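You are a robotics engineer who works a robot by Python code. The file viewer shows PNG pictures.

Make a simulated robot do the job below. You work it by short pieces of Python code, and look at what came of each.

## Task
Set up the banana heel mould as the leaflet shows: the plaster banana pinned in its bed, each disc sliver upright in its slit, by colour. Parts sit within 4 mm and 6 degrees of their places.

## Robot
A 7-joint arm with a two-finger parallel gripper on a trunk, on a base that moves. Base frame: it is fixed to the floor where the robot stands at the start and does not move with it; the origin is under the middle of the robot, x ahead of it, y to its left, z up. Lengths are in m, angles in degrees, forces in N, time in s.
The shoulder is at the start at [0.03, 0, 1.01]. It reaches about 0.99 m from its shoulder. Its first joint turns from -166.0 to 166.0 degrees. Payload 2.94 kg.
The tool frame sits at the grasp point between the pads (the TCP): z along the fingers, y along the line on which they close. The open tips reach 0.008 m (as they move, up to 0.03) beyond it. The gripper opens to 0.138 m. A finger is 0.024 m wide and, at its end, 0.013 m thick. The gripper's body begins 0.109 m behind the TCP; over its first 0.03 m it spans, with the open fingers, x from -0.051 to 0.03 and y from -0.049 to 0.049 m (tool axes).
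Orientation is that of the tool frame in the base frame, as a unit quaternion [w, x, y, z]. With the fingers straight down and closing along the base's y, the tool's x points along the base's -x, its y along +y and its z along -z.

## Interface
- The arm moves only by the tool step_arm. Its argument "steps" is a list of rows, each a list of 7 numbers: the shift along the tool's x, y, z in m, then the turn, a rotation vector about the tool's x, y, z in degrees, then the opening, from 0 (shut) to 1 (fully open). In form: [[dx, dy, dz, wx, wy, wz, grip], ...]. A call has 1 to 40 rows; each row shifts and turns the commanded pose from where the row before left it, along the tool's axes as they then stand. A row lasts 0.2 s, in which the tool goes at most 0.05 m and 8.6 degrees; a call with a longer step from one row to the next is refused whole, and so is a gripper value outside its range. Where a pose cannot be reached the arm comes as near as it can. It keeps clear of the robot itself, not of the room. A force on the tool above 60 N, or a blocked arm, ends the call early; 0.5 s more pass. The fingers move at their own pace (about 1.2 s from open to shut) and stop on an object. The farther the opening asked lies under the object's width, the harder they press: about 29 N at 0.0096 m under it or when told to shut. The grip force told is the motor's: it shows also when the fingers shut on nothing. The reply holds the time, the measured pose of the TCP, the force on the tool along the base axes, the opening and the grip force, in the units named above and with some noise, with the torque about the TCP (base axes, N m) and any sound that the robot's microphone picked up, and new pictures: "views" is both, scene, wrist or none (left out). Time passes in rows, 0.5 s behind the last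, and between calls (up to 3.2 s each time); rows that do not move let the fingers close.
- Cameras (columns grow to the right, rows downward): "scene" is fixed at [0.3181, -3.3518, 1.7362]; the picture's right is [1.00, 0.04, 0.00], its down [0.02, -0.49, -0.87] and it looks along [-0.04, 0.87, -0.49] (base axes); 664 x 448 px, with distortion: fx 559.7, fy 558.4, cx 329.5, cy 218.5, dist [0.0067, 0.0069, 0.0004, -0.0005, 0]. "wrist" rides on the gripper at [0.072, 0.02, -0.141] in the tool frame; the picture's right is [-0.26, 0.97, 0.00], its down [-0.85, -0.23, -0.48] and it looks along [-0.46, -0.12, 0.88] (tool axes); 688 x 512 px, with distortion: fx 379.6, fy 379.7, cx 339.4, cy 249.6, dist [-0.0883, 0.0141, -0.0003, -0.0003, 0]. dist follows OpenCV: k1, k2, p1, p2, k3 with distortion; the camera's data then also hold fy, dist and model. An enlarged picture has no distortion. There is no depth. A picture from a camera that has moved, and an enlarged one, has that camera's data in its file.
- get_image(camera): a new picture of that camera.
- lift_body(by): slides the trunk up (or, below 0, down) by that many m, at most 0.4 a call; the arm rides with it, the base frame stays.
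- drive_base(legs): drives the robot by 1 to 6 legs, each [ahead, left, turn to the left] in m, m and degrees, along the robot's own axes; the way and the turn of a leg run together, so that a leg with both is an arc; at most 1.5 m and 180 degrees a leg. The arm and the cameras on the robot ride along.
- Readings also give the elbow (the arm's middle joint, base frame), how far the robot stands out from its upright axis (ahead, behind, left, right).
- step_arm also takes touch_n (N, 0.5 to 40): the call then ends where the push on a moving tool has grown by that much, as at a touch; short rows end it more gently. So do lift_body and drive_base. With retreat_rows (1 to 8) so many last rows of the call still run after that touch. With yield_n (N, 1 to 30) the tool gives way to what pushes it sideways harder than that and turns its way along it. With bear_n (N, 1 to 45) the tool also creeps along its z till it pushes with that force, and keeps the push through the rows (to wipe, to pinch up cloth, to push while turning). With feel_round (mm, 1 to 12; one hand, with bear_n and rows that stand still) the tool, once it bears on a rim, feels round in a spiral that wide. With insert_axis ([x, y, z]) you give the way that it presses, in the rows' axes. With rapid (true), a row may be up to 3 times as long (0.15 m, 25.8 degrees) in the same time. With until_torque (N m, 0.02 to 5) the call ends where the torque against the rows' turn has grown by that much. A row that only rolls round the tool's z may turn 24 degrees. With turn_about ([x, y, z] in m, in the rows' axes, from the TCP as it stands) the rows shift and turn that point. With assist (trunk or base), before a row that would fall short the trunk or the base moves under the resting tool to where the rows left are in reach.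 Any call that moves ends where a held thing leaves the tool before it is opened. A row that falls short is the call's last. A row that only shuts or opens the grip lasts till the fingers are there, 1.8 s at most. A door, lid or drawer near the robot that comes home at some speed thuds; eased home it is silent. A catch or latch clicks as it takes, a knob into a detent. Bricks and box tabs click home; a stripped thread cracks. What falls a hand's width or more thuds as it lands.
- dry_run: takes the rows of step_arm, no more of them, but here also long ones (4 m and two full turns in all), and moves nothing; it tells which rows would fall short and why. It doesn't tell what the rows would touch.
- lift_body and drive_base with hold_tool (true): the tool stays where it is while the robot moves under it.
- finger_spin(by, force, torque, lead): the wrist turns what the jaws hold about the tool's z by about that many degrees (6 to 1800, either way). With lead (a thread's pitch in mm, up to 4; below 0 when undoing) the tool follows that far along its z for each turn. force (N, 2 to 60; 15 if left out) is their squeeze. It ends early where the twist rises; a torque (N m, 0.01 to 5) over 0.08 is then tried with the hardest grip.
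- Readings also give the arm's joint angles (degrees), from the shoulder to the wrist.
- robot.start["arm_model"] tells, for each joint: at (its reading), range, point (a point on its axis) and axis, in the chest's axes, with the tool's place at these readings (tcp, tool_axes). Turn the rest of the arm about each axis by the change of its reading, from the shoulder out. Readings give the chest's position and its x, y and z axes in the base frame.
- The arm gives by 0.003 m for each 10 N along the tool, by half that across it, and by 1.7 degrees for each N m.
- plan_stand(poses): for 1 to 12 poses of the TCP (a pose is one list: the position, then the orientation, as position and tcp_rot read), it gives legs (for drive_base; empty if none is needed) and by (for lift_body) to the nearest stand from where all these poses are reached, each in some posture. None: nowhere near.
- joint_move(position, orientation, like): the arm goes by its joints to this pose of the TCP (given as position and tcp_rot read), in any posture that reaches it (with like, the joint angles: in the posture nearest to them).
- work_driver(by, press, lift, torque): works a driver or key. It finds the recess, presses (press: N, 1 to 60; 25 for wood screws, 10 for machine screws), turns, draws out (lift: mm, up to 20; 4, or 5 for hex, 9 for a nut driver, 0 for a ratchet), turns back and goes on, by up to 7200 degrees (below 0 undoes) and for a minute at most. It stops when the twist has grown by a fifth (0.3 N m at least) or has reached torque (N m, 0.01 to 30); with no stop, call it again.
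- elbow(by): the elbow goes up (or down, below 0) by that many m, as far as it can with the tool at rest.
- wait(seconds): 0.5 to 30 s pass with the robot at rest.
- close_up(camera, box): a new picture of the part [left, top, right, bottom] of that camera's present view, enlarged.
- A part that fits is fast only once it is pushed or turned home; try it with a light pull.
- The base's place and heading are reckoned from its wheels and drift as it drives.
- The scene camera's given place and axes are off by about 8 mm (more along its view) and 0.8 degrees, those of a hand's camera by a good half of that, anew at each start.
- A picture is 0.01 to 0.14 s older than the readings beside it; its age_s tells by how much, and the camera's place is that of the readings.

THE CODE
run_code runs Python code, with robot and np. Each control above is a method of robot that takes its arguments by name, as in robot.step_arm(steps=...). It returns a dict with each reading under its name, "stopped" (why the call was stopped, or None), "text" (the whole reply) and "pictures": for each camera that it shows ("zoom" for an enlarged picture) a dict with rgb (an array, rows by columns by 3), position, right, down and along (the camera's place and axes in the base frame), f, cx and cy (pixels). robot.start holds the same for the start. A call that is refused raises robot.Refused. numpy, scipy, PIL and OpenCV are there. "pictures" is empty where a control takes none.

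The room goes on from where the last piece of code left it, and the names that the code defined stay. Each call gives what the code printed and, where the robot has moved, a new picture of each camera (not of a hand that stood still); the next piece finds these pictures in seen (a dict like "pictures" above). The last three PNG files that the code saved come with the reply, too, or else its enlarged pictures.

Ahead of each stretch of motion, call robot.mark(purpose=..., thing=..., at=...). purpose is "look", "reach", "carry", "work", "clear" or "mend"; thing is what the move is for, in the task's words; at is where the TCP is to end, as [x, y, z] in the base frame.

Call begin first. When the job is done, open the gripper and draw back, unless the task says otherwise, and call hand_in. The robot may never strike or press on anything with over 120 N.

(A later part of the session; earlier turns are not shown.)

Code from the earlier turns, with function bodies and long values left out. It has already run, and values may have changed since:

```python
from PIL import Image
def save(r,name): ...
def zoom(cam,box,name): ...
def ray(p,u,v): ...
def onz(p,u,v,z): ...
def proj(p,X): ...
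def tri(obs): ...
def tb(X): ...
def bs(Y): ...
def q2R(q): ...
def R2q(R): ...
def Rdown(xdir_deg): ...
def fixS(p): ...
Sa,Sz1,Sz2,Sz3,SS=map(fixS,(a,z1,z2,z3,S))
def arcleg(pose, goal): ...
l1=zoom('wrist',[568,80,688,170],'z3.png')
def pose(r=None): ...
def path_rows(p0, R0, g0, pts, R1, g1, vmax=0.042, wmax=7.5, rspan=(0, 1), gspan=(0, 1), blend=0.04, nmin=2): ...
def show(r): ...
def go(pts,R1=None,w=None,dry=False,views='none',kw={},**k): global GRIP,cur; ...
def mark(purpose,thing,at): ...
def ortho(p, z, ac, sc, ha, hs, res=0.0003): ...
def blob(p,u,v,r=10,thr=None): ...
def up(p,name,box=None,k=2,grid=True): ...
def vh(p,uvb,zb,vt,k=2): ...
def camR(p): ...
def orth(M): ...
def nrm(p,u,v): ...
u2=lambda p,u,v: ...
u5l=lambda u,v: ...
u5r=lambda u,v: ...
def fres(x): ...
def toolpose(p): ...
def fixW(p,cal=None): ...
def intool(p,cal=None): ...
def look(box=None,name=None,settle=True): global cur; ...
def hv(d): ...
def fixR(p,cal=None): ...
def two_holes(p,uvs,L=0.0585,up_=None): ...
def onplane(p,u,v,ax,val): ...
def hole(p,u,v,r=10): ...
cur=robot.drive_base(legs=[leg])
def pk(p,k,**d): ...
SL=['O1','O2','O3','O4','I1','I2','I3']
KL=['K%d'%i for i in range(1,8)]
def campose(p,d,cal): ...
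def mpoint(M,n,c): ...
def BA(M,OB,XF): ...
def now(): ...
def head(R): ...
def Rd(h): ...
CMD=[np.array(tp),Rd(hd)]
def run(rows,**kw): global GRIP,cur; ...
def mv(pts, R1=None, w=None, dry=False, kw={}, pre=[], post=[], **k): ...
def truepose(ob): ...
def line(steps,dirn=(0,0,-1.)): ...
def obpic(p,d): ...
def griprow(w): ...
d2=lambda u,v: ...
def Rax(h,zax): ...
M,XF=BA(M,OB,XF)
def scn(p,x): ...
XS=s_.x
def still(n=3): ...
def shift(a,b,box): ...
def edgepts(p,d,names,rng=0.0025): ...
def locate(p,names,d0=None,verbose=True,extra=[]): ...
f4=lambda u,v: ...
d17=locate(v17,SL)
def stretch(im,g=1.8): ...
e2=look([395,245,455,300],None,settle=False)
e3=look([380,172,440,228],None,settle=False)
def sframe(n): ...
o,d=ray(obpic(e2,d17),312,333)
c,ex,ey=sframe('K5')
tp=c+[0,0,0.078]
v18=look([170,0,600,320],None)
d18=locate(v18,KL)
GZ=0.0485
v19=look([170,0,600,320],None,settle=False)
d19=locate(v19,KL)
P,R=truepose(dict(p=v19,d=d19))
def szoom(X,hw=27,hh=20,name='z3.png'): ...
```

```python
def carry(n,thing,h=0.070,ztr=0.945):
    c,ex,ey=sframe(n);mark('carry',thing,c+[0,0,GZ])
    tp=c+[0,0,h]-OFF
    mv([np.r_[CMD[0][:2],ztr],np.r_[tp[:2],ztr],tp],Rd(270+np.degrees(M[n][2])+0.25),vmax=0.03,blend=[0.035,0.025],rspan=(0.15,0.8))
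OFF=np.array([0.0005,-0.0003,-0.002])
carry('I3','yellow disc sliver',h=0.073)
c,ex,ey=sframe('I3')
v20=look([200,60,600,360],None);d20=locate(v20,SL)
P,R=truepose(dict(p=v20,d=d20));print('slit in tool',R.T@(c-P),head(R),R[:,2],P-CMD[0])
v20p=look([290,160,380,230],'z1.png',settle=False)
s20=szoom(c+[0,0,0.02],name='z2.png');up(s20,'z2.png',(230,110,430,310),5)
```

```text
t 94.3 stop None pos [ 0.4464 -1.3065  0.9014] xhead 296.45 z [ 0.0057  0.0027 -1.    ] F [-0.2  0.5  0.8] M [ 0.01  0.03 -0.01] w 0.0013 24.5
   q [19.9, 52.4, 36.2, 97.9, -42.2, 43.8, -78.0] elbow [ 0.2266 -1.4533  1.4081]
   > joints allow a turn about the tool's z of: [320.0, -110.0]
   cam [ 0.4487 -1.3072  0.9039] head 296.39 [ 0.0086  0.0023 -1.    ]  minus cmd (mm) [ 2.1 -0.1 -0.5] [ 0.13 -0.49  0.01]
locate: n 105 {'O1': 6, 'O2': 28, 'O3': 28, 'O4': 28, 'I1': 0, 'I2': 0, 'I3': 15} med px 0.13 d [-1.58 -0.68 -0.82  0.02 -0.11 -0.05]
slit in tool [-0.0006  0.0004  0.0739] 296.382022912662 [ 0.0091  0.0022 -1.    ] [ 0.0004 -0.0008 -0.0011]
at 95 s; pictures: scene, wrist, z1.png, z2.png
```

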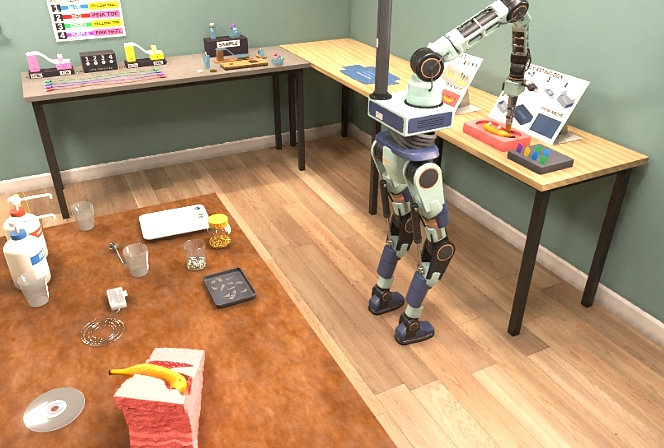

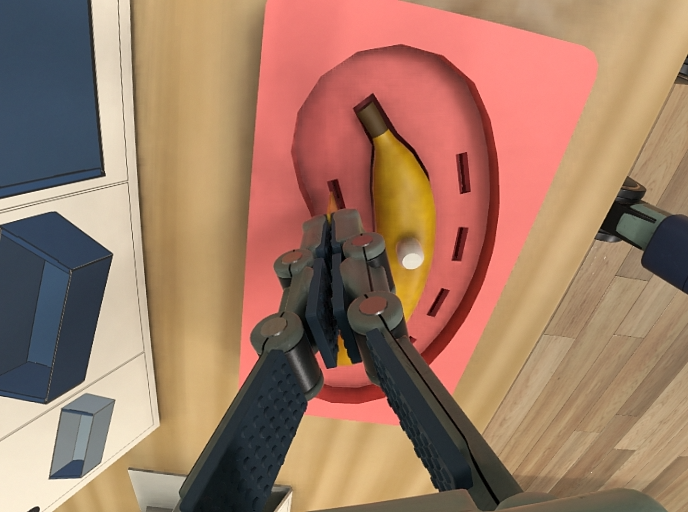

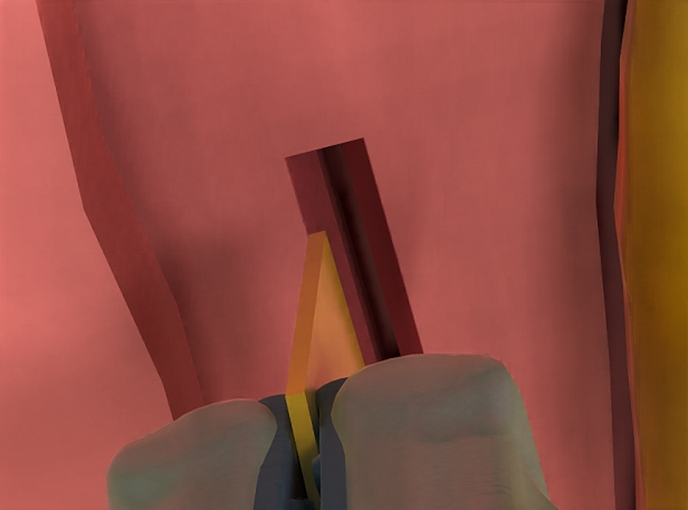

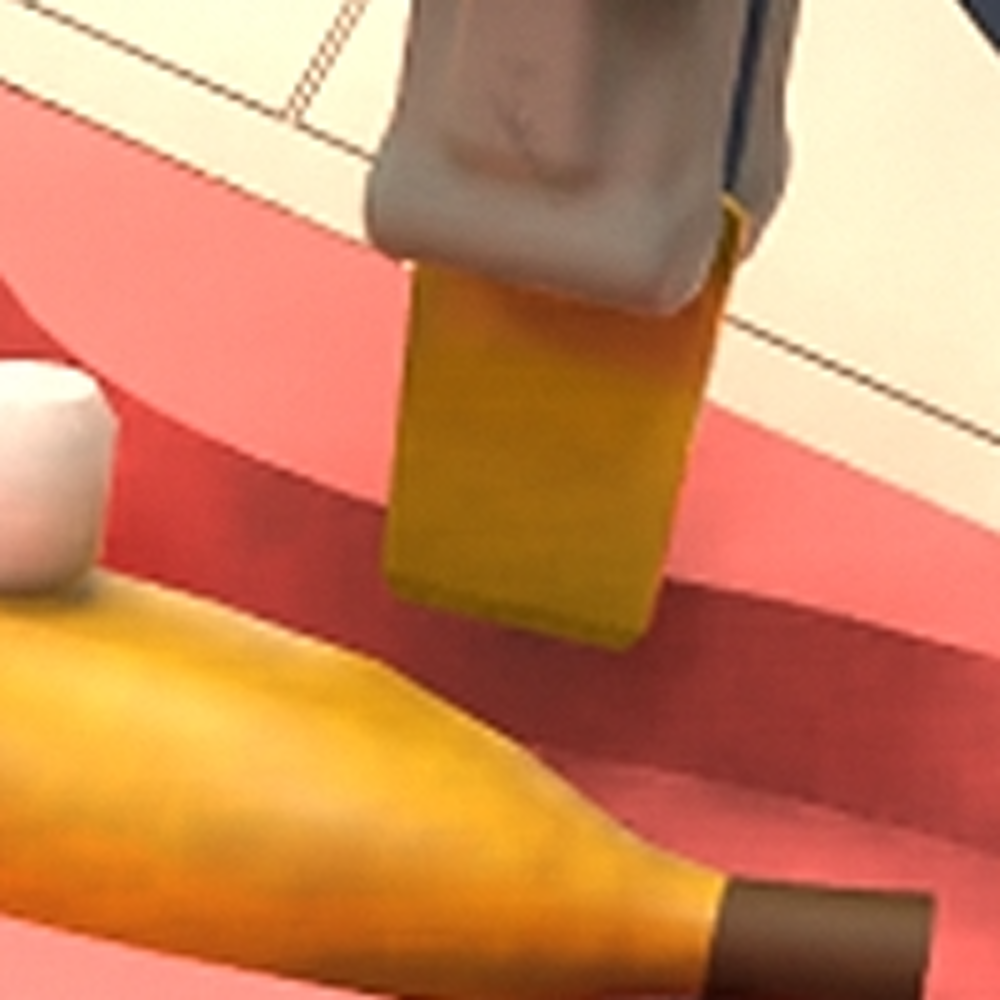

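```python
qw=obpic(v20p,d20);qs=scn(s20,XS);f5=lambda u,v:np.array([230+(u+.5)/5-.5,110+(v+.5)/5-.5])+[0.5,0.4]
def loc(X): return (np.array([(X-c)@ex,(X-c)@ey,(X-c)[2]])*1000).round(2)
cr,e=tri([(qw,316.5,233),(qs,*f5(644,637))]);print('right corner',loc(cr),e,'tool',R.T@(cr-P))
sr,e=tri([(qw,296,393),(qs,*f5(744,215))]);print('right shoulder',loc(sr),e,'tool',R.T@(sr-P))
for n,uv in[('left',(386,577)),('bl',(396,598)),('br',(628,652)),('left top',(415,268))]:
    o,d=ray(qs,*f5(*uv));X=o+d*((cr-o)@R[:,1])/(d@R[:,1]);print(n,loc(X),R.T@(X-P))
it=intool(v20p);zc=(R.T@(cr-P))[2];print('thick',onplane(it,308,235,2,zc),onplane(it,326,231,2,zc),onplane(it,364,365,2,zc))
```

```text
right corner [11.65  0.47 16.4 ] [array([-3.1, -6.3]), array([-0.7, -0.5])] tool [ 0.0111 -0.0002  0.0575]
right shoulder [14.49 -0.11 52.83] [array([-2.2, -4.7]), array([-0.3, -0.3])] tool [0.014  0.0001 0.0211]
left [-9.59  0.38 16.39] [-0.0102 -0.0002  0.0575]
bl [-8.51  0.39 14.84] [-0.0091 -0.0002  0.059 ]
br [11.07  0.48 14.75] [ 0.0105 -0.0002  0.0591]
left top [-11.19   0.13  42.39] [-0.0117 -0.0002  0.0315]
thick [ 0.0106 -0.0008  0.0575] [0.0105 0.0006 0.0575] [-0.0006  0.0005  0.0575]
at 95 s; pictures: none, as the robot has not moved
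```

```python
er=-0.0007*ex-0.0003*ey
rows=line([0.004]*3+[0.002]*3+[0.001]*10)
for i in range(2): rows[i][:3]=[float(x) for x in np.array(rows[i][:3])+CMD[1].T@er/2]
Rcmd=CMD[1].copy();Pcmd=CMD[0]+er
run(rows,touch_n=4)
v21=look([200,60,600,360],None);print(cur['mean force']);d21=locate(v21,SL)
P,R=truepose(dict(p=v21,d=d21));print('slit in tool',R.T@(c-P),head(R),R[:,2],P)
v21p=look([290,160,380,230],'z1.png',settle=False)
s21=szoom(c+[0,0,0.02],name='z2.png')
```

```text
t 98.5 stop stopped in row 16: the force on the tool changed by as much as was asked; the commanded pose now lies on the row's line, as far along as the tool got pos [ 0.4449 -1.3064  0.878 ] xhead 296.45 z [ 0.0057  0.0027 -1.    ] F [-0.4 -0.8  0.6] M [-0.05 -0.02  0.  ] w 0.0013 24.4
   q [18.5, 54.8, 34.2, 97.5, -43.7, 41.4, -76.8] elbow [ 0.2357 -1.4504  1.3952]
   > joints allow a turn about the tool's z of: [320.0, -110.0]
   > stopped in row 16: the force on the tool changed by as much as was asked; the commanded pose now lies on the row's line, as far along as the tool got
   cam [ 0.4468 -1.3069  0.8789] head 296.45 [ 0.0058  0.0037 -1.    ]  minus cmd (mm) [0. 0. 0.] [0. 0. 0.]
[0.22, -0.02, 0.33]
locate: n 92 {'O1': 0, 'O2': 28, 'O3': 28, 'O4': 28, 'I1': 0, 'I2': 0, 'I3': 8} med px 0.17 d [-0.18  0.12 -1.12 -0.86 -0.59 -0.84]
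slit in tool [0.0007 0.0002 0.0484] 296.39468941102325 [ 0.0063  0.0029 -1.    ] [ 0.4466 -1.3068  0.8778]
at 99 s; pictures: scene, wrist, z1.png, z2.png
```

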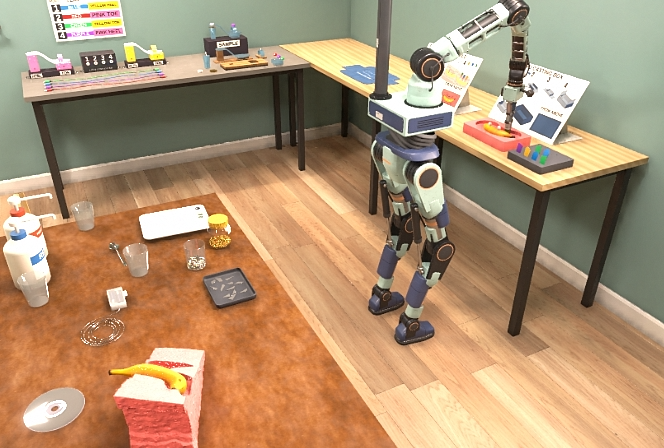

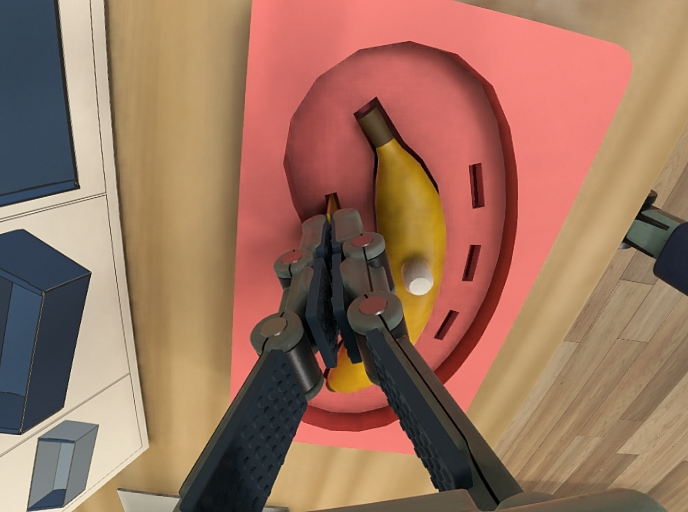

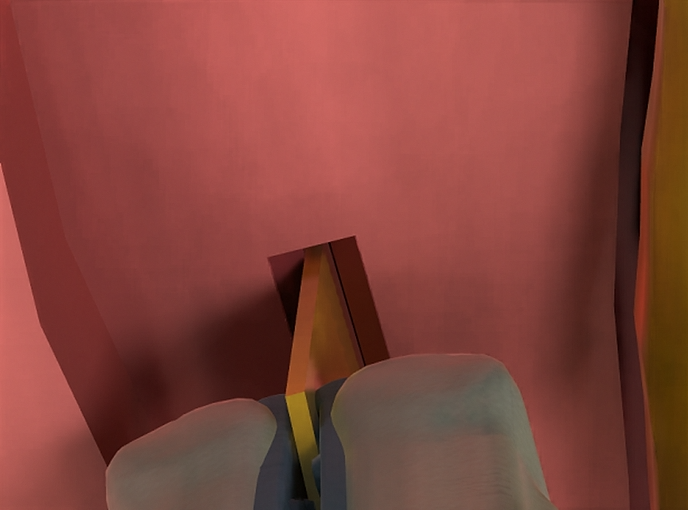

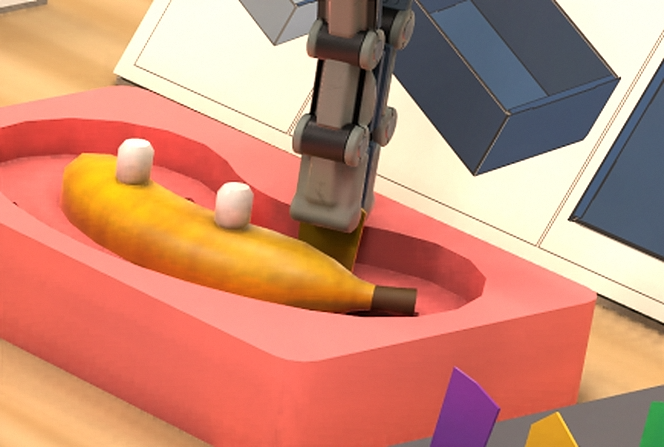

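```python
CMD[1]=Rcmd.copy();CMD[0]=np.r_[Pcmd[:2],P[2]+0.0015]
mark('work','yellow disc sliver',P)
run(line([0.002,0.002,0.001,0.001])+still(2))
v22=look([200,60,600,360],None,settle=False);d22=locate(v22,SL)
P,R=truepose(dict(p=v22,d=d22));print('slit in tool',R.T@(c-P),head(R),R[:,2],P)
v22p=look([290,160,380,230],'z1.png',settle=False);print(shift(v21p,v22p,(280,370,325,430)))
s22=szoom(c+[0,0,0.02],name='z2.png');print(shift(s21,s22,(300,10,420,170)))
```

```text
t 100.2 stop None pos [ 0.4454 -1.3062  0.8779] xhead 296.45 z [ 0.0072  0.0041 -1.    ] F [-0.6 -0.3 14.1] M [ 0.01  0.06 -0.01] w 0.0013 24.9
   q [18.4, 55.0, 34.2, 97.2, -43.7, 41.5, -76.8] elbow [ 0.2348 -1.4508  1.3893]
   > mean force: [-0.93, -1.5, 13.25]
   > joints allow a turn about the tool's z of: [320.0, -110.0]
   cam [ 0.4472 -1.3067  0.8788] head 296.43 [ 0.0074  0.0037 -1.    ]  minus cmd (mm) [ 1.2 -0.1  5.5] [ 0.21 -0.43  0.04]
locate: n 92 {'O1': 0, 'O2': 28, 'O3': 28, 'O4': 28, 'I1': 0, 'I2': 0, 'I3': 8} med px 0.17 d [-0.16  0.12 -1.12 -1.01 -0.73 -0.69]
slit in tool [0.0007 0.0007 0.0483] 296.3900454222613 [ 0.0082  0.0027 -1.    ] [ 0.4471 -1.3065  0.8777]
[-0.82  0.8 ]
[0.24 0.11]
at 100 s; pictures: scene, wrist, z1.png, z2.png
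```

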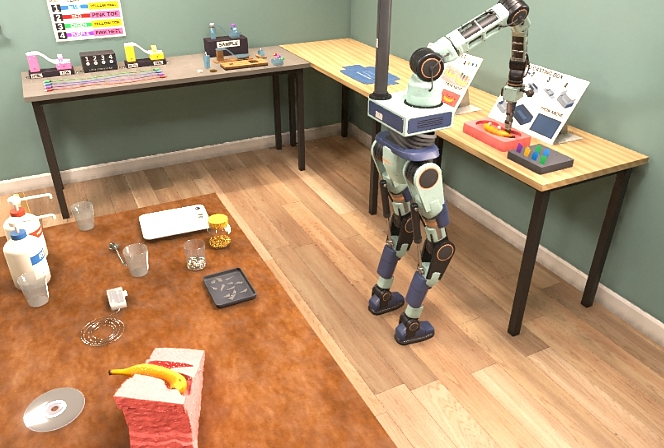

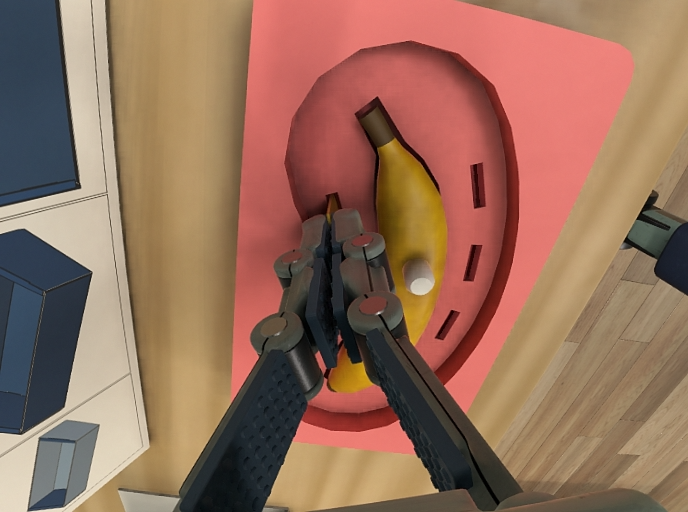

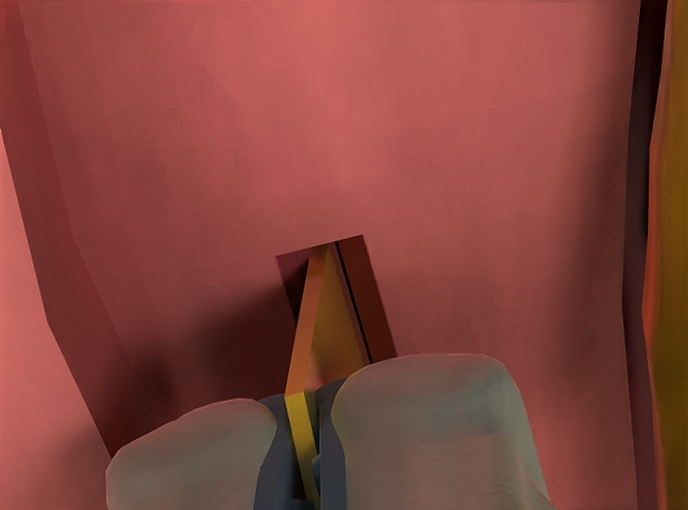

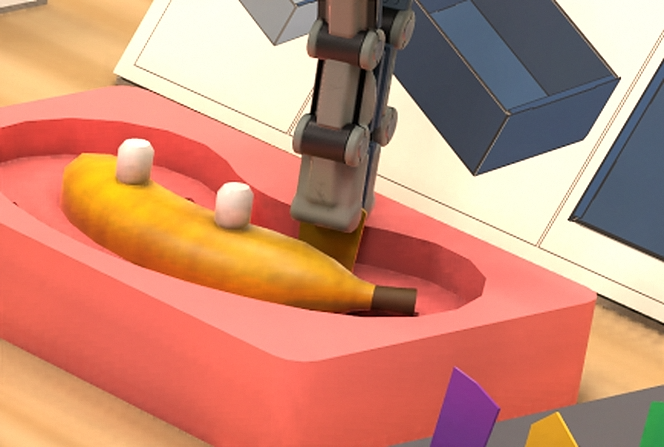

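```python
run(line([-0.003,-0.002,-0.001,-0.0008])+still(4))
s23=szoom(c+[0,0,0.02],name='z2.png');print('hand px (2.2/mm)',shift(s21,s23,(300,10,420,170)))
v23p=look([290,160,380,230],'z1.png',settle=False);print(shift(v21p,v23p,(280,370,325,430)))
```

```text
t 101.9 stop None pos [ 0.4452 -1.3064  0.878 ] xhead 296.45 z [ 0.0057  0.0027 -1.    ] F [-0.1 -0.8  0.9] M [-0.03  0.02  0.01] w 0.0013 24.6
   q [18.4, 54.8, 34.2, 97.4, -43.6, 41.5, -76.9] elbow [ 0.2347 -1.4486  1.3951]
   > mean force: [0.42, -0.21, -0.04]
   > joints allow a turn about the tool's z of: [320.0, -110.0]
   cam [ 0.447  -1.3068  0.8789] head 296.44 [ 0.0054  0.0035 -1.    ]  minus cmd (mm) [ 0.9 -0.2 -1.2] [ 0.2  -0.31  0.06]
hand px (2.2/mm) [ 0.17 -0.08]
[-0.04  0.09]
at 102 s; pictures: scene, wrist, z2.png, z1.png
```

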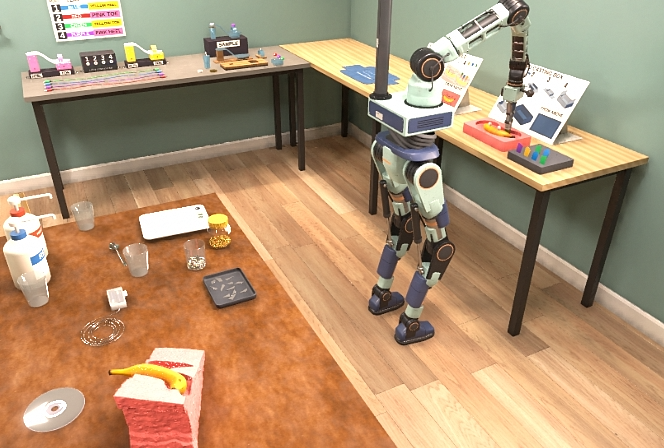

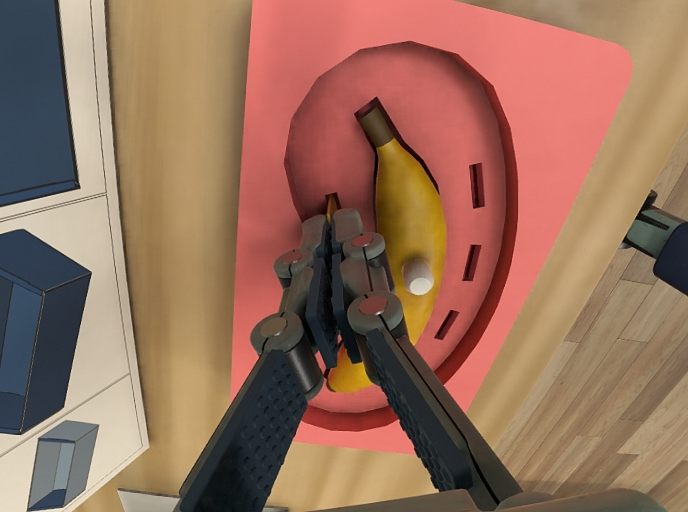

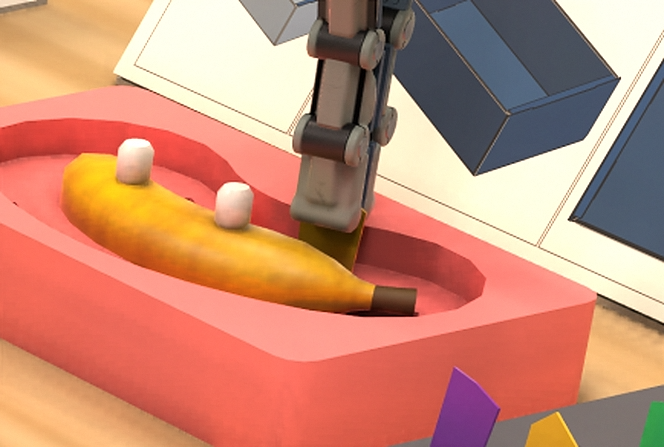

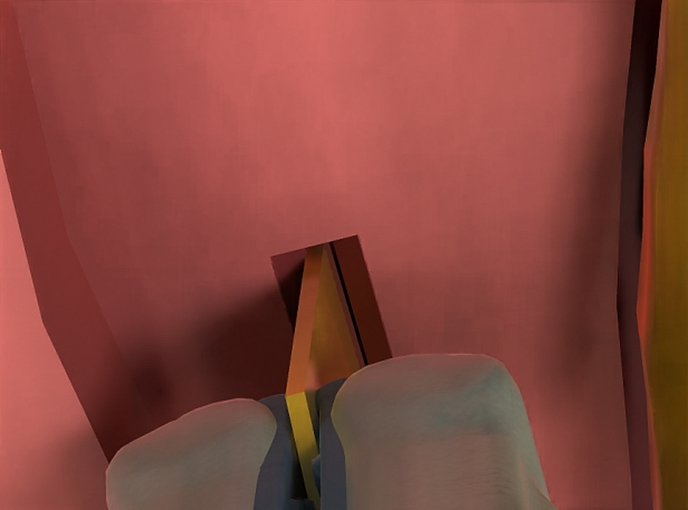

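```python
run(line([-0.0008])+still(4))
s24=szoom(c+[0,0,0.02],name='z2.png');print('hand px (2.2/mm)',shift(s21,s24,(300,10,420,170)))
v24p=look([290,160,380,230],'z1.png',settle=False);print(shift(v21p,v24p,(280,370,325,430)))
```

```text
t 103.0 stop None pos [ 0.4453 -1.306   0.8793] xhead 296.45 z [ 0.0057  0.0027 -1.    ] F [0.6 0.5 0.1] M [ 0.   -0.01  0.02] w 0.0013 24.5
   q [18.5, 54.7, 34.3, 97.5, -43.5, 41.6, -76.9] elbow [ 0.2361 -1.4474  1.3934]
   > mean force: [-0.17, 0.2, 0.37]
   > joints allow a turn about the tool's z of: [320.0, -110.0]
   cam [ 0.4465 -1.3057  0.8799] head 296.32 [ 0.0065  0.003  -1.    ]  minus cmd (mm) [ 0.5  0.9 -0.9] [ 0.17 -0.37 -0.06]
hand px (2.2/mm) [ 0.48 -2.77]
[-0.02 -0.02]
at 103 s; pictures: scene, wrist, z2.png, z1.png
```

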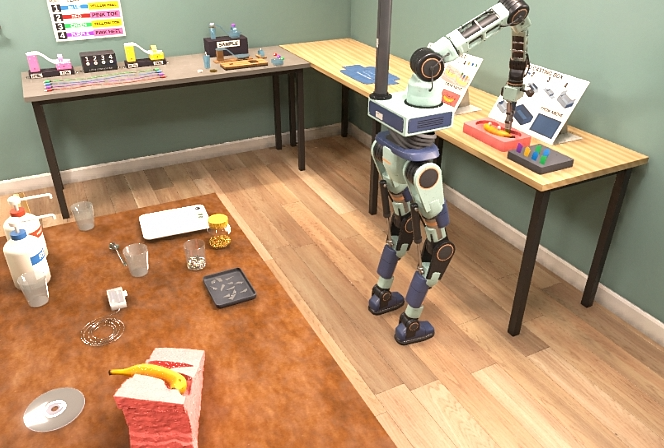

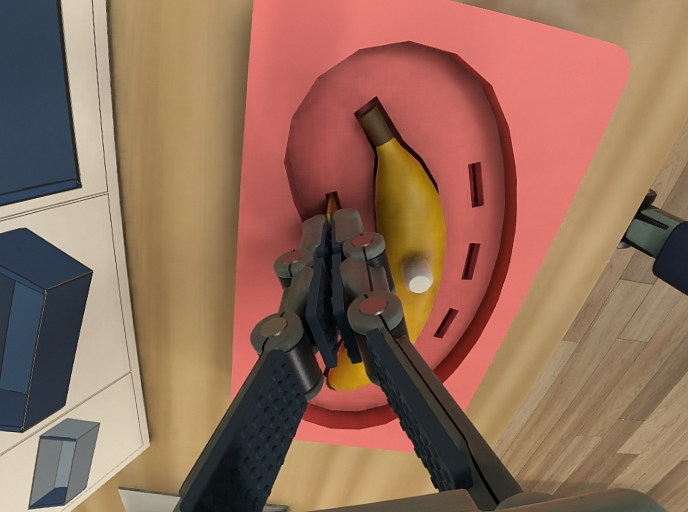

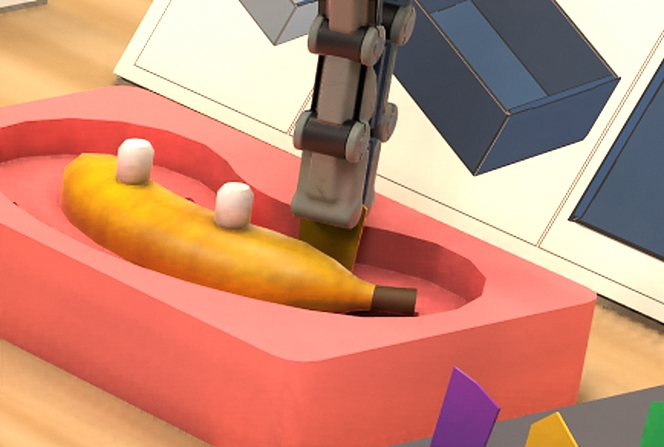

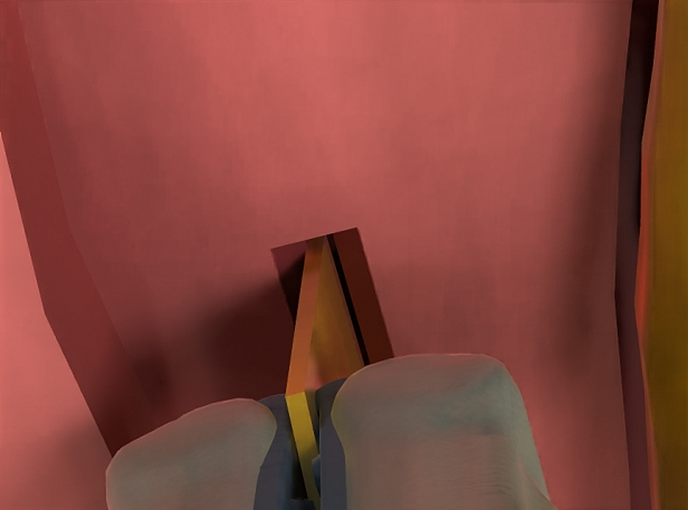

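```python
run(line([0.0008,0.0008])+still(1)+[griprow(0.013)])
v25=look([200,60,600,360],None);d25=locate(v25,SL)
v25p=look([290,170,390,260],'z1.png',settle=False)
s25=szoom(c+[0,0,0.02],name='z2.png')
```

```text
t 104.1 stop None pos [ 0.445  -1.3062  0.8775] xhead 296.45 z [ 0.0057  0.0027 -1.    ] F [0.4 0.7 0.9] M [ 0.   -0.01 -0.03] w 0.0128 0.0
   q [18.4, 54.8, 34.2, 97.4, -43.6, 41.4, -76.9] elbow [ 0.2344 -1.4495  1.3915]
   > mean force: [-0.19, -0.09, 0.12]
   > joints allow a turn about the tool's z of: [320.0, -110.0]
   cam [ 0.447  -1.3066  0.8789] head 296.44 [ 0.0072  0.0021 -1.    ]  minus cmd (mm) [ 1.   0.  -0.4] [ 0.12 -0.41  0.06]
locate: n 121 {'O1': 0, 'O2': 28, 'O3': 28, 'O4': 28, 'I1': 6, 'I2': 24, 'I3': 7} med px 0.17 d [-0.11 -0.04 -0.83 -0.28 -0.56 -0.72]
at 105 s; pictures: scene, wrist, z1.png, z2.png
```

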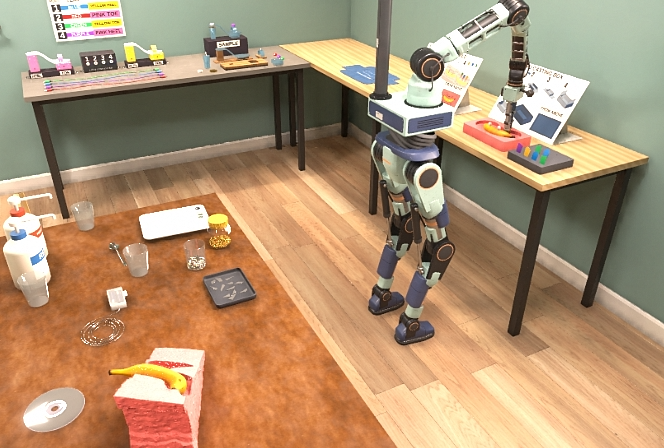

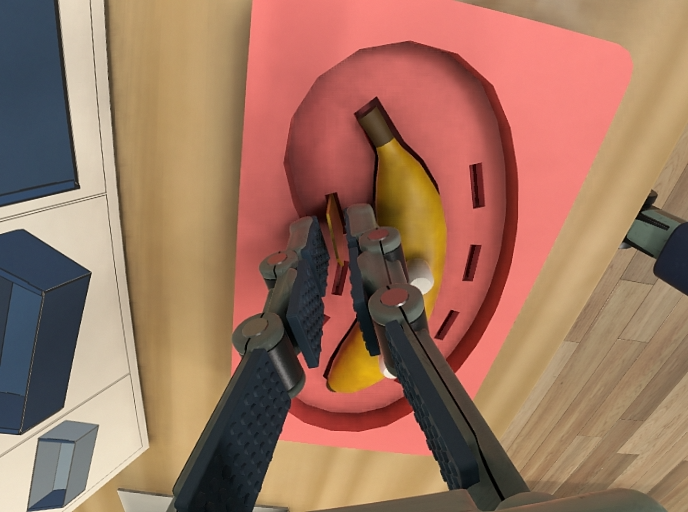

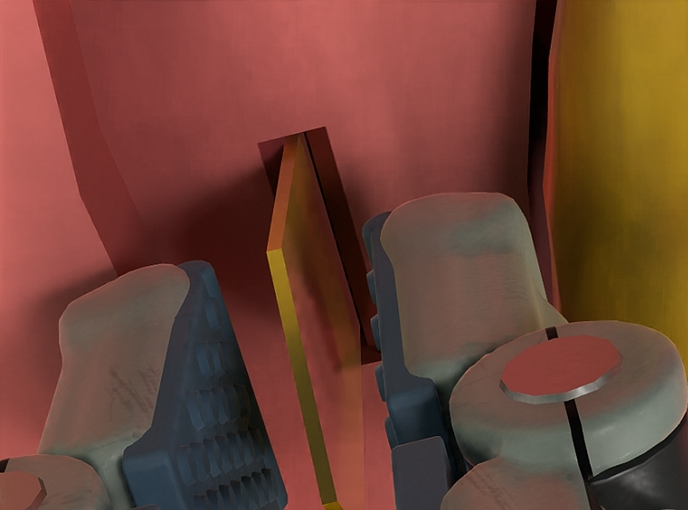

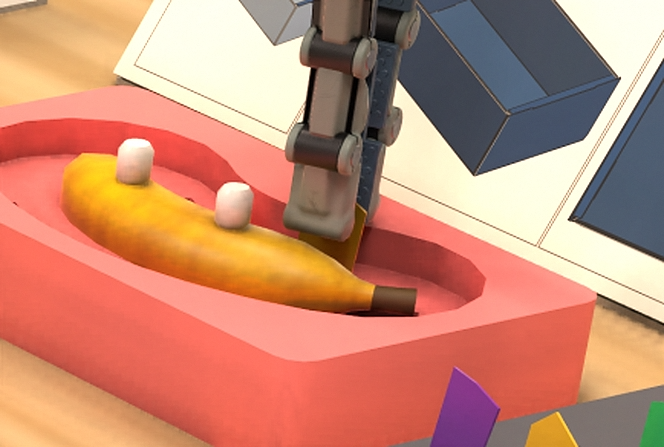

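```python
qw=obpic(v25p,d25);zf=M['zf'][0]
print('shoulder',loc(onz(qw,274,251,zf+0.0265)),'apex',loc(onz(qw,331,505,zf+0.037)),'base',loc(onz(qw,293,135,zf-0.003)))
ap=loc(onz(qw,331,505,zf+0.037));assert abs(ap[1])<2.5
def fetch(k,thing,prev,ztr=0.932):
    global c,ex,ey,P,R,vk,dk
    c,ex,ey=sframe(k)
    mark('reach',thing,c+[0,0,GZ])
    tp=c+[0,0,0.079]-OFF
    mv([np.r_[CMD[0][:2],ztr],np.r_[tp[:2],ztr],tp],Rd(271.5),w=0.027,vmax=0.035,blend=[0.025,0.02],rspan=(0.15,0.8),gspan=(0.15,0.7))
    vk=look([170,0,600,320],None);up(vk,'z1.png');dk=locate(vk,KL)
    P,R=truepose(dict(p=vk,d=dk));print('slot in tool',R.T@(c-P),head(R),R[:,2],P-CMD[0])
OFF=np.array([0.0006,-0.0003,-0.0015])
fetch('K7','blue disc sliver','yellow disc sliver')
s26=szoom(np.array([0.41,-1.27,0.85]),name='z2.png')
```

```text
shoulder [12.37  0.58 26.5 ] apex [-5.69  0.57 37.  ] base [10.94  0.18 -3.  ]
t 107.6 stop None pos [ 0.4025 -1.5821  0.9092] xhead 271.41 z [ 0.0017  0.001  -1.    ] F [-0.4  0.2  0.8] M [0.01 0.   0.  ] w 0.0272 0.0
   q [48.0, 49.6, 31.6, 98.7, -36.2, 42.3, -88.1] elbow [ 0.1447 -1.5756  1.4214]
   > joints allow a turn about the tool's z of: [330.0, -100.0]
   cam [ 0.4034 -1.5818  0.9094] head 271.41 [ 0.0009  0.0007 -1.    ]  minus cmd (mm) [-0.7 -0.7 -2.1] [ 0.04 -0.05 -0.09]
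locate: n 118 {'K1': 14, 'K2': 16, 'K3': 16, 'K4': 16, 'K5': 24, 'K6': 17, 'K7': 15} med px 0.10 d [ 1.26 -0.3  -0.67  0.12  0.07  1.1 ]
slot in tool [-0.0005  0.0001  0.0781] 271.474952854199 [ 0.0015 -0.0004 -1.    ] [ 0.0006 -0.0008 -0.0024]
at 108 s; pictures: scene, wrist, z1.png, z2.png
```

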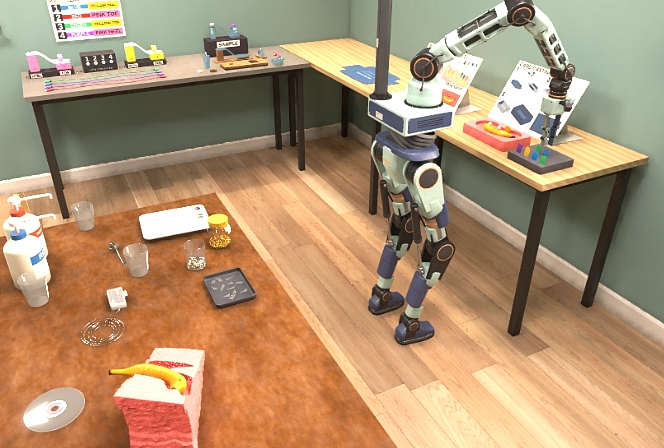

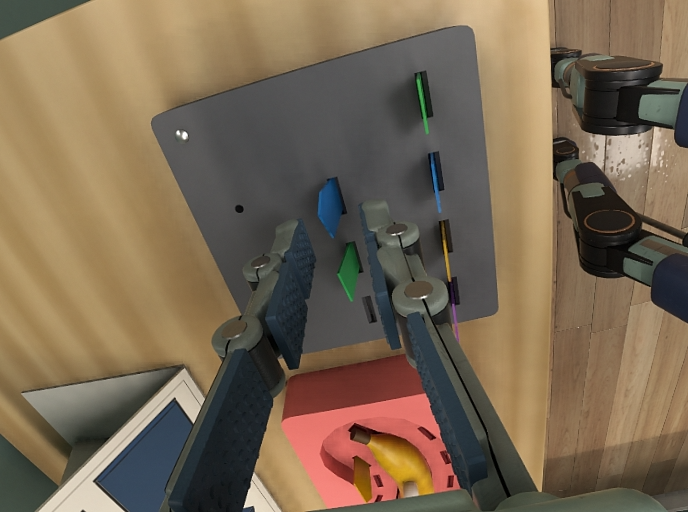

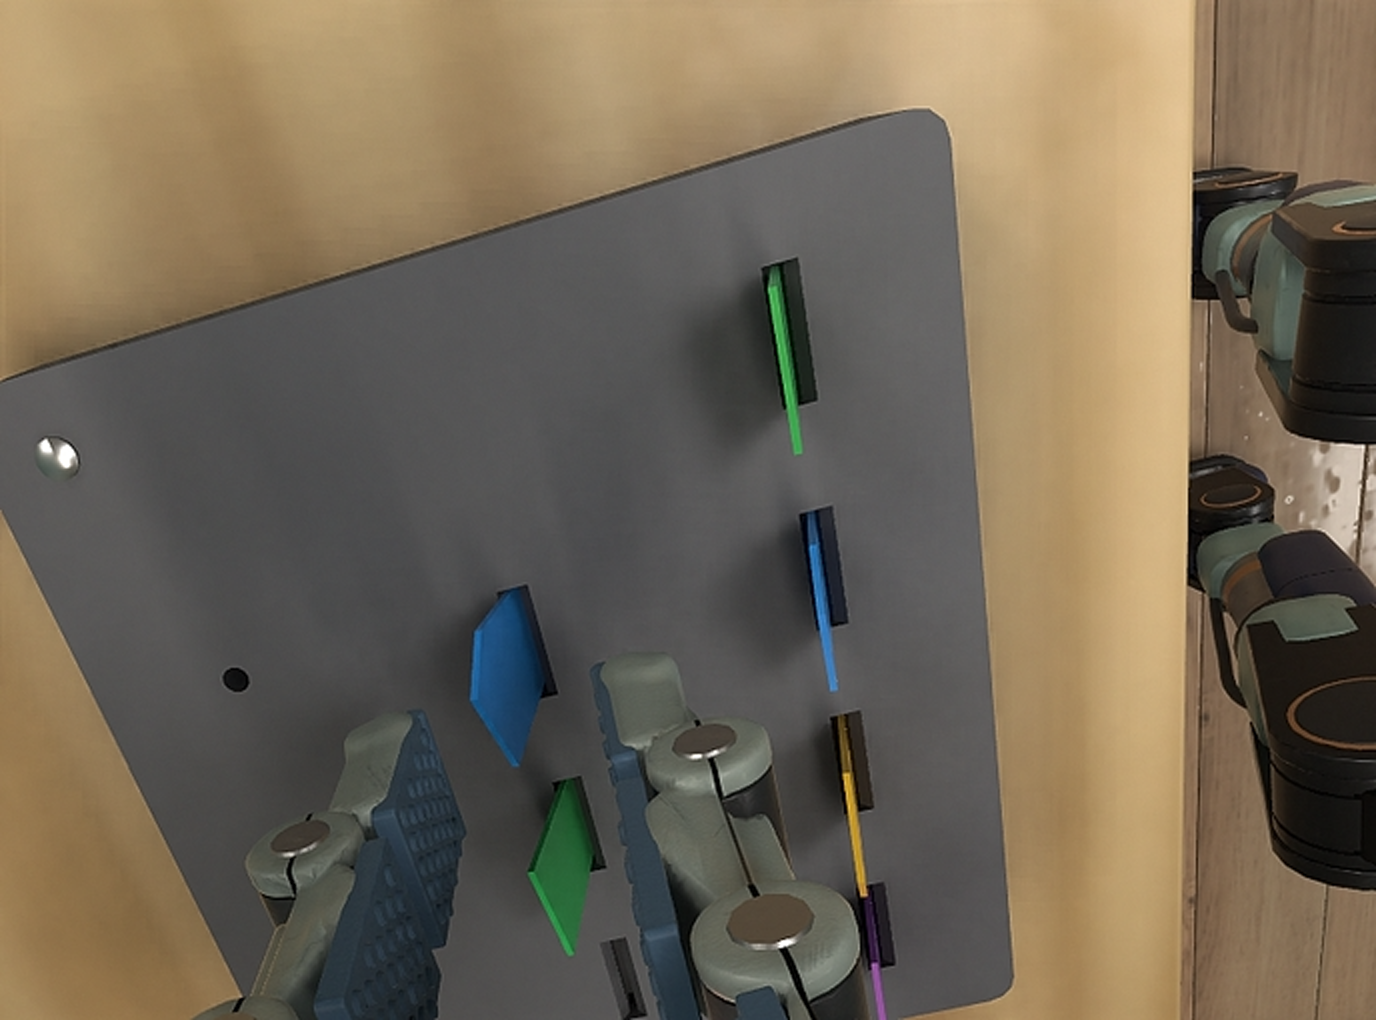

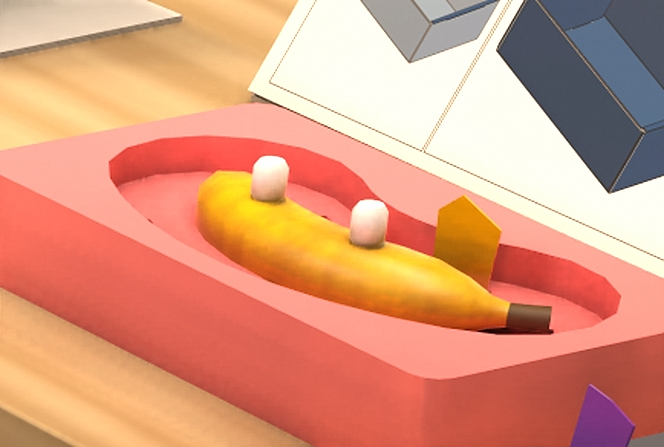

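```python
def locn(n,X):
    c,ex,ey=sframe(n);return (np.array([(X-c)@ex,(X-c)@ey,(X-c)[2]])*1000).round(2)
print('held shoulder',locn('I3',onz(obpic(v21p,d21),296,393,zf+0.0265)))
def pinch():
    global P,R,vg,vgp,dg,relK
    assert np.hypot(*(R.T@(c-P))[:2])<0.003
    mv([CMD[0]+(c+[0,0,GZ]-P)],vmax=0.012,post=[griprow(0.0)])
    vg=look([170,0,600,320],None,settle=False);dg=locate(vg,KL);vgp=look([290,160,380,230],None,settle=False)
    P,R=truepose(dict(p=vg,d=dg));relK=R.T@(c-P);print('slot in tool',relK,head(R),R[:,2],P-CMD[0])
    assert 0.0008<cur['width']<0.0025
def hover(n,thing):
    global c,ex,ey,P,R,vh_,dh,vhp,sh_
    carry(n,thing,h=0.069)
    c,ex,ey=sframe(n)
    vh_=look([150,30,570,345],None);dh=locate(vh_,SL)
    P,R=truepose(dict(p=vh_,d=dh));print('slit in tool',R.T@(c-P),head(R)-270-np.degrees(M[n][2]),R[:,2],P-CMD[0])
    vhp=look([290,160,380,230],'z1.png',settle=False)
    sh_=szoom(c+[0,0,0.02],name='z2.png')
pinch();hover('I2','blue disc sliver')
```

```text
held shoulder [12.54  0.05 26.5 ]
t 110.0 stop None pos [ 0.404  -1.5802  0.8806] xhead 271.41 z [ 0.0027 -0.0007 -1.    ] F [-0.2  0.9 -0.1] M [-0.04 -0.03  0.  ] w 0.0013 24.3
   q [46.4, 52.6, 29.5, 98.2, -37.9, 39.4, -86.7] elbow [ 0.1579 -1.5783  1.404 ]
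   > joints allow a turn about the tool's z of: [330.0, -100.0]
   cam [ 0.4049 -1.581   0.8796] head 271.43 [ 0.0025 -0.0005 -1.    ]  minus cmd (mm) [ 0.9 -0.3 -2.2] [-0.03 -0.14 -0.07]
locate: n 59 {'K1': 8, 'K2': 15, 'K3': 16, 'K4': 16, 'K5': 0, 'K6': 0, 'K7': 4} med px 0.10 d [-0.15  0.02 -0.01  0.21  0.07  0.57]
slot in tool [0.0004 0.0003 0.0487] 271.46443262852233 [ 0.0024 -0.0003 -1.    ] [ 0.0007 -0.0003 -0.0022]
t 113.7 stop None pos [ 0.4356 -1.2683  0.8977] xhead 271.92 z [ 0.0013  0.0055 -1.    ] F [-0.   0.4  0. ] M [ 0.02 -0.    0.  ] w 0.0013 24.8
   q [11.7, 50.7, 30.6, 98.4, -36.5, 41.0, -52.8] elbow [ 0.2284 -1.4116  1.4169]
   > joints allow a turn about the tool's z of: [300.0, -140.0]
   cam [ 0.4377 -1.2681  0.8991] head 271.80 [ 0.0014  0.0039 -1.    ]  minus cmd (mm) [ 0.6 -0.2 -0.8] [ 0.22 -0.08  0.03]
locate: n 141 {'O1': 28, 'O2': 28, 'O3': 28, 'O4': 25, 'I1': 0, 'I2': 15, 'I3': 17} med px 0.19 d [-0.46  0.12 -0.53  0.46 -0.39  1.96]
slit in tool [ 0.0003 -0.0003  0.0697] 0.38664704755919965 [ 0.002   0.0038 -1.    ] [ 0.0001 -0.0003 -0.0008]
at 114 s; pictures: scene, wrist, z1.png, z2.png
```

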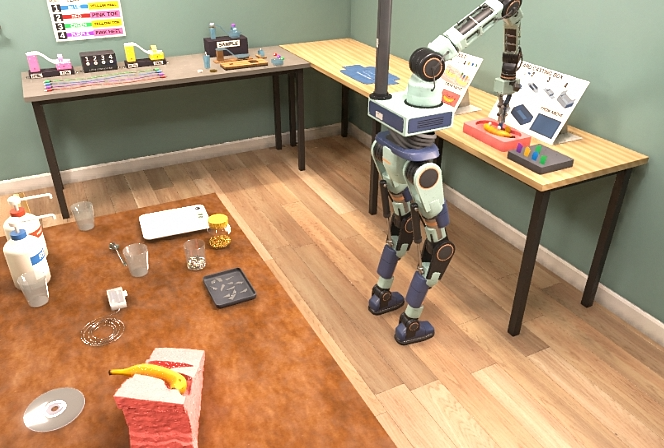

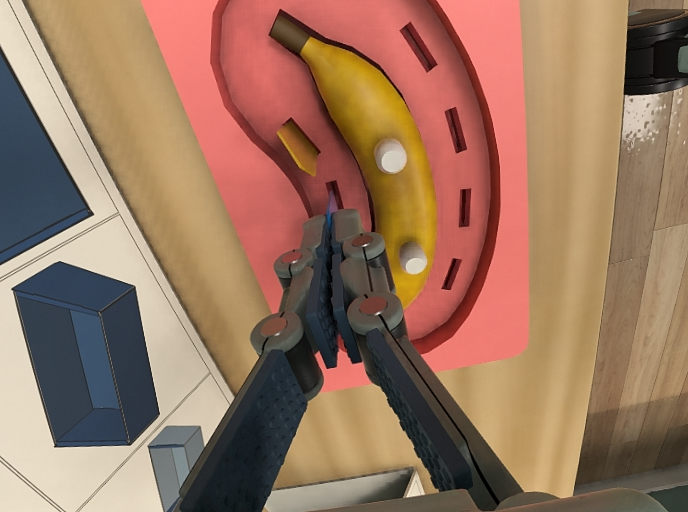

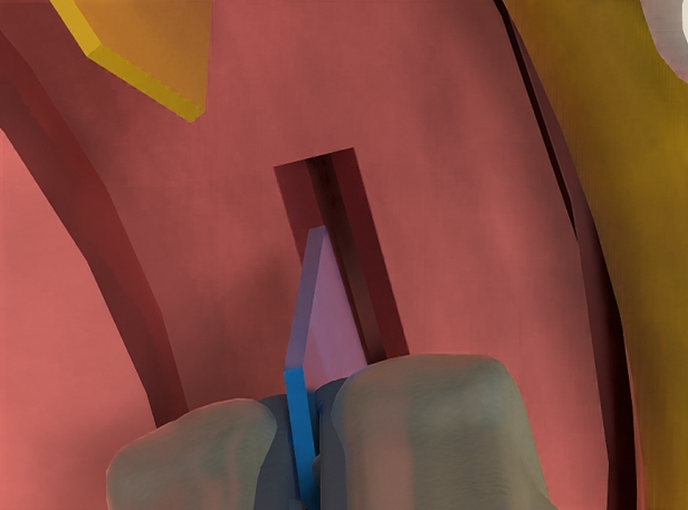

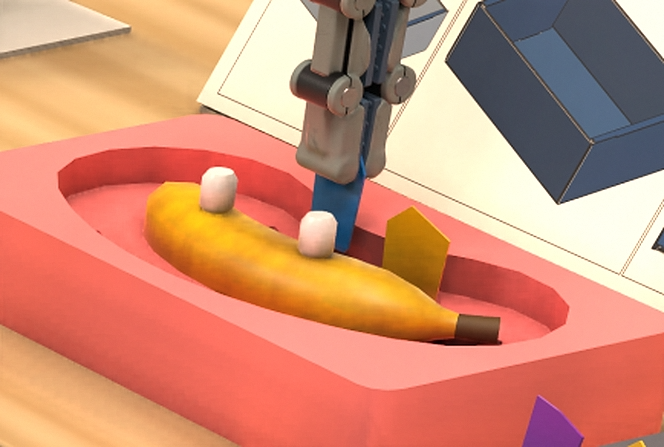

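```python
def insert(n,thing,uv):
    global P,R,vi,di,vr,dr,vrp
    cr=onplane(intool(vhp),*uv,2,relK[2]+0.0086);b=P+R@(cr-[0.0103,0,0]);print('corner in tool',cr,'bottom middle',locn(n,b))
    er=(c-b)*[1,1,0];assert np.linalg.norm(er)<0.003
    need=P[2]-c[2]-relK[2]+0.0004
    rows=line([(need-0.008)/4]*4+[0.002]*3+[0.0012]*7)
    for i in range(2): rows[i][:3]=[float(x) for x in np.array(rows[i][:3])+CMD[1].T@er/2]
    Rcmd=CMD[1].copy();Pcmd=CMD[0]+er
    run(rows,touch_n=7)
    vi=look([150,30,570,345],None,settle=False);di=locate(vi,SL)
    P,R=truepose(dict(p=vi,d=di));rel=R.T@(c-P);print('slit in tool',rel,'at pick',relK,'bottom',locn(n,P+R@(cr-[0.0103,0,0])))
    if cur['stopped']: CMD[1]=Rcmd;CMD[0]=np.r_[Pcmd[:2],P[2]+0.0015]
    assert cur['stopped'] and abs(rel[2]-relK[2]+0.0004)<0.0012
    mark('clear',thing,P+[0,0,0.05])
    run([griprow(0.013)])
    vr=look([150,30,570,345],None,settle=False);dr=locate(vr,SL)
    vrp=look([280,180,400,275],'z1.png',settle=False)
    szoom(c+[0,0,0.02],name='z2.png')
insert('I2','blue disc sliver',(317,228))
```

```text
corner in tool [0.011  0.0001 0.0573] bottom middle [ 0.46 -0.43 12.42]
t 117.2 stop stopped in row 12: the force on the tool changed by as much as was asked; the commanded pose now lies on the row's line, as far along as the tool got pos [ 0.4375 -1.2678  0.8769] xhead 271.92 z [ 0.0013  0.0055 -1.    ] F [-0.3 -0.4 -0.3] M [-0.02  0.02 -0.02] w 0.0013 24.4
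   q [10.7, 53.0, 29.1, 97.7, -37.5, 39.2, -52.1] elbow [ 0.2361 -1.4114  1.4036]
   > joints allow a turn about the tool's z of: [300.0, -140.0]
   > stopped in row 12: the force on the tool changed by as much as was asked; the commanded pose now lies on the row's line, as far along as the tool got
   cam [ 0.4376 -1.2683  0.8786] head 271.85 [ 0.0022  0.0045 -1.    ]  minus cmd (mm) [0. 0. 0.] [0. 0. 0.]
locate: n 128 {'O1': 28, 'O2': 28, 'O3': 28, 'O4': 23, 'I1': 0, 'I2': 4, 'I3': 17} med px 0.20 d [ 0.35  0.01 -0.69 -0.05 -0.68  0.56]
slit in tool [0.0002 0.0004 0.0485] at pick [0.0004 0.0003 0.0487] bottom [ 0.44  0.4  -8.75]
t 117.7 stop None pos [ 0.4375 -1.2678  0.8769] xhead 271.92 z [ 0.0013  0.0055 -1.    ] F [-0.4 -0.5 -0.7] M [-0.03 -0.01  0.  ] w 0.0128 0.1
   q [10.7, 53.0, 29.1, 97.7, -37.5, 39.2, -52.1] elbow [ 0.2361 -1.4114  1.4036]
   > mean force: [0.18, -0.26, 0.07]
   > joints allow a turn about the tool's z of: [300.0, -140.0]
   cam [ 0.4376 -1.2683  0.8786] head 271.85 [ 0.0022  0.0046 -1.    ]  minus cmd (mm) [ 0.1 -0.8 -0.8] [ 0.26 -0.13  0.08]
locate: n 164 {'O1': 28, 'O2': 28, 'O3': 28, 'O4': 23, 'I1': 26, 'I2': 15, 'I3': 16} med px 0.21 d [ 0.4   0.   -0.67 -0.08 -0.61  0.5 ]
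at 118 s; pictures: scene, wrist, z1.png, z2.png
```

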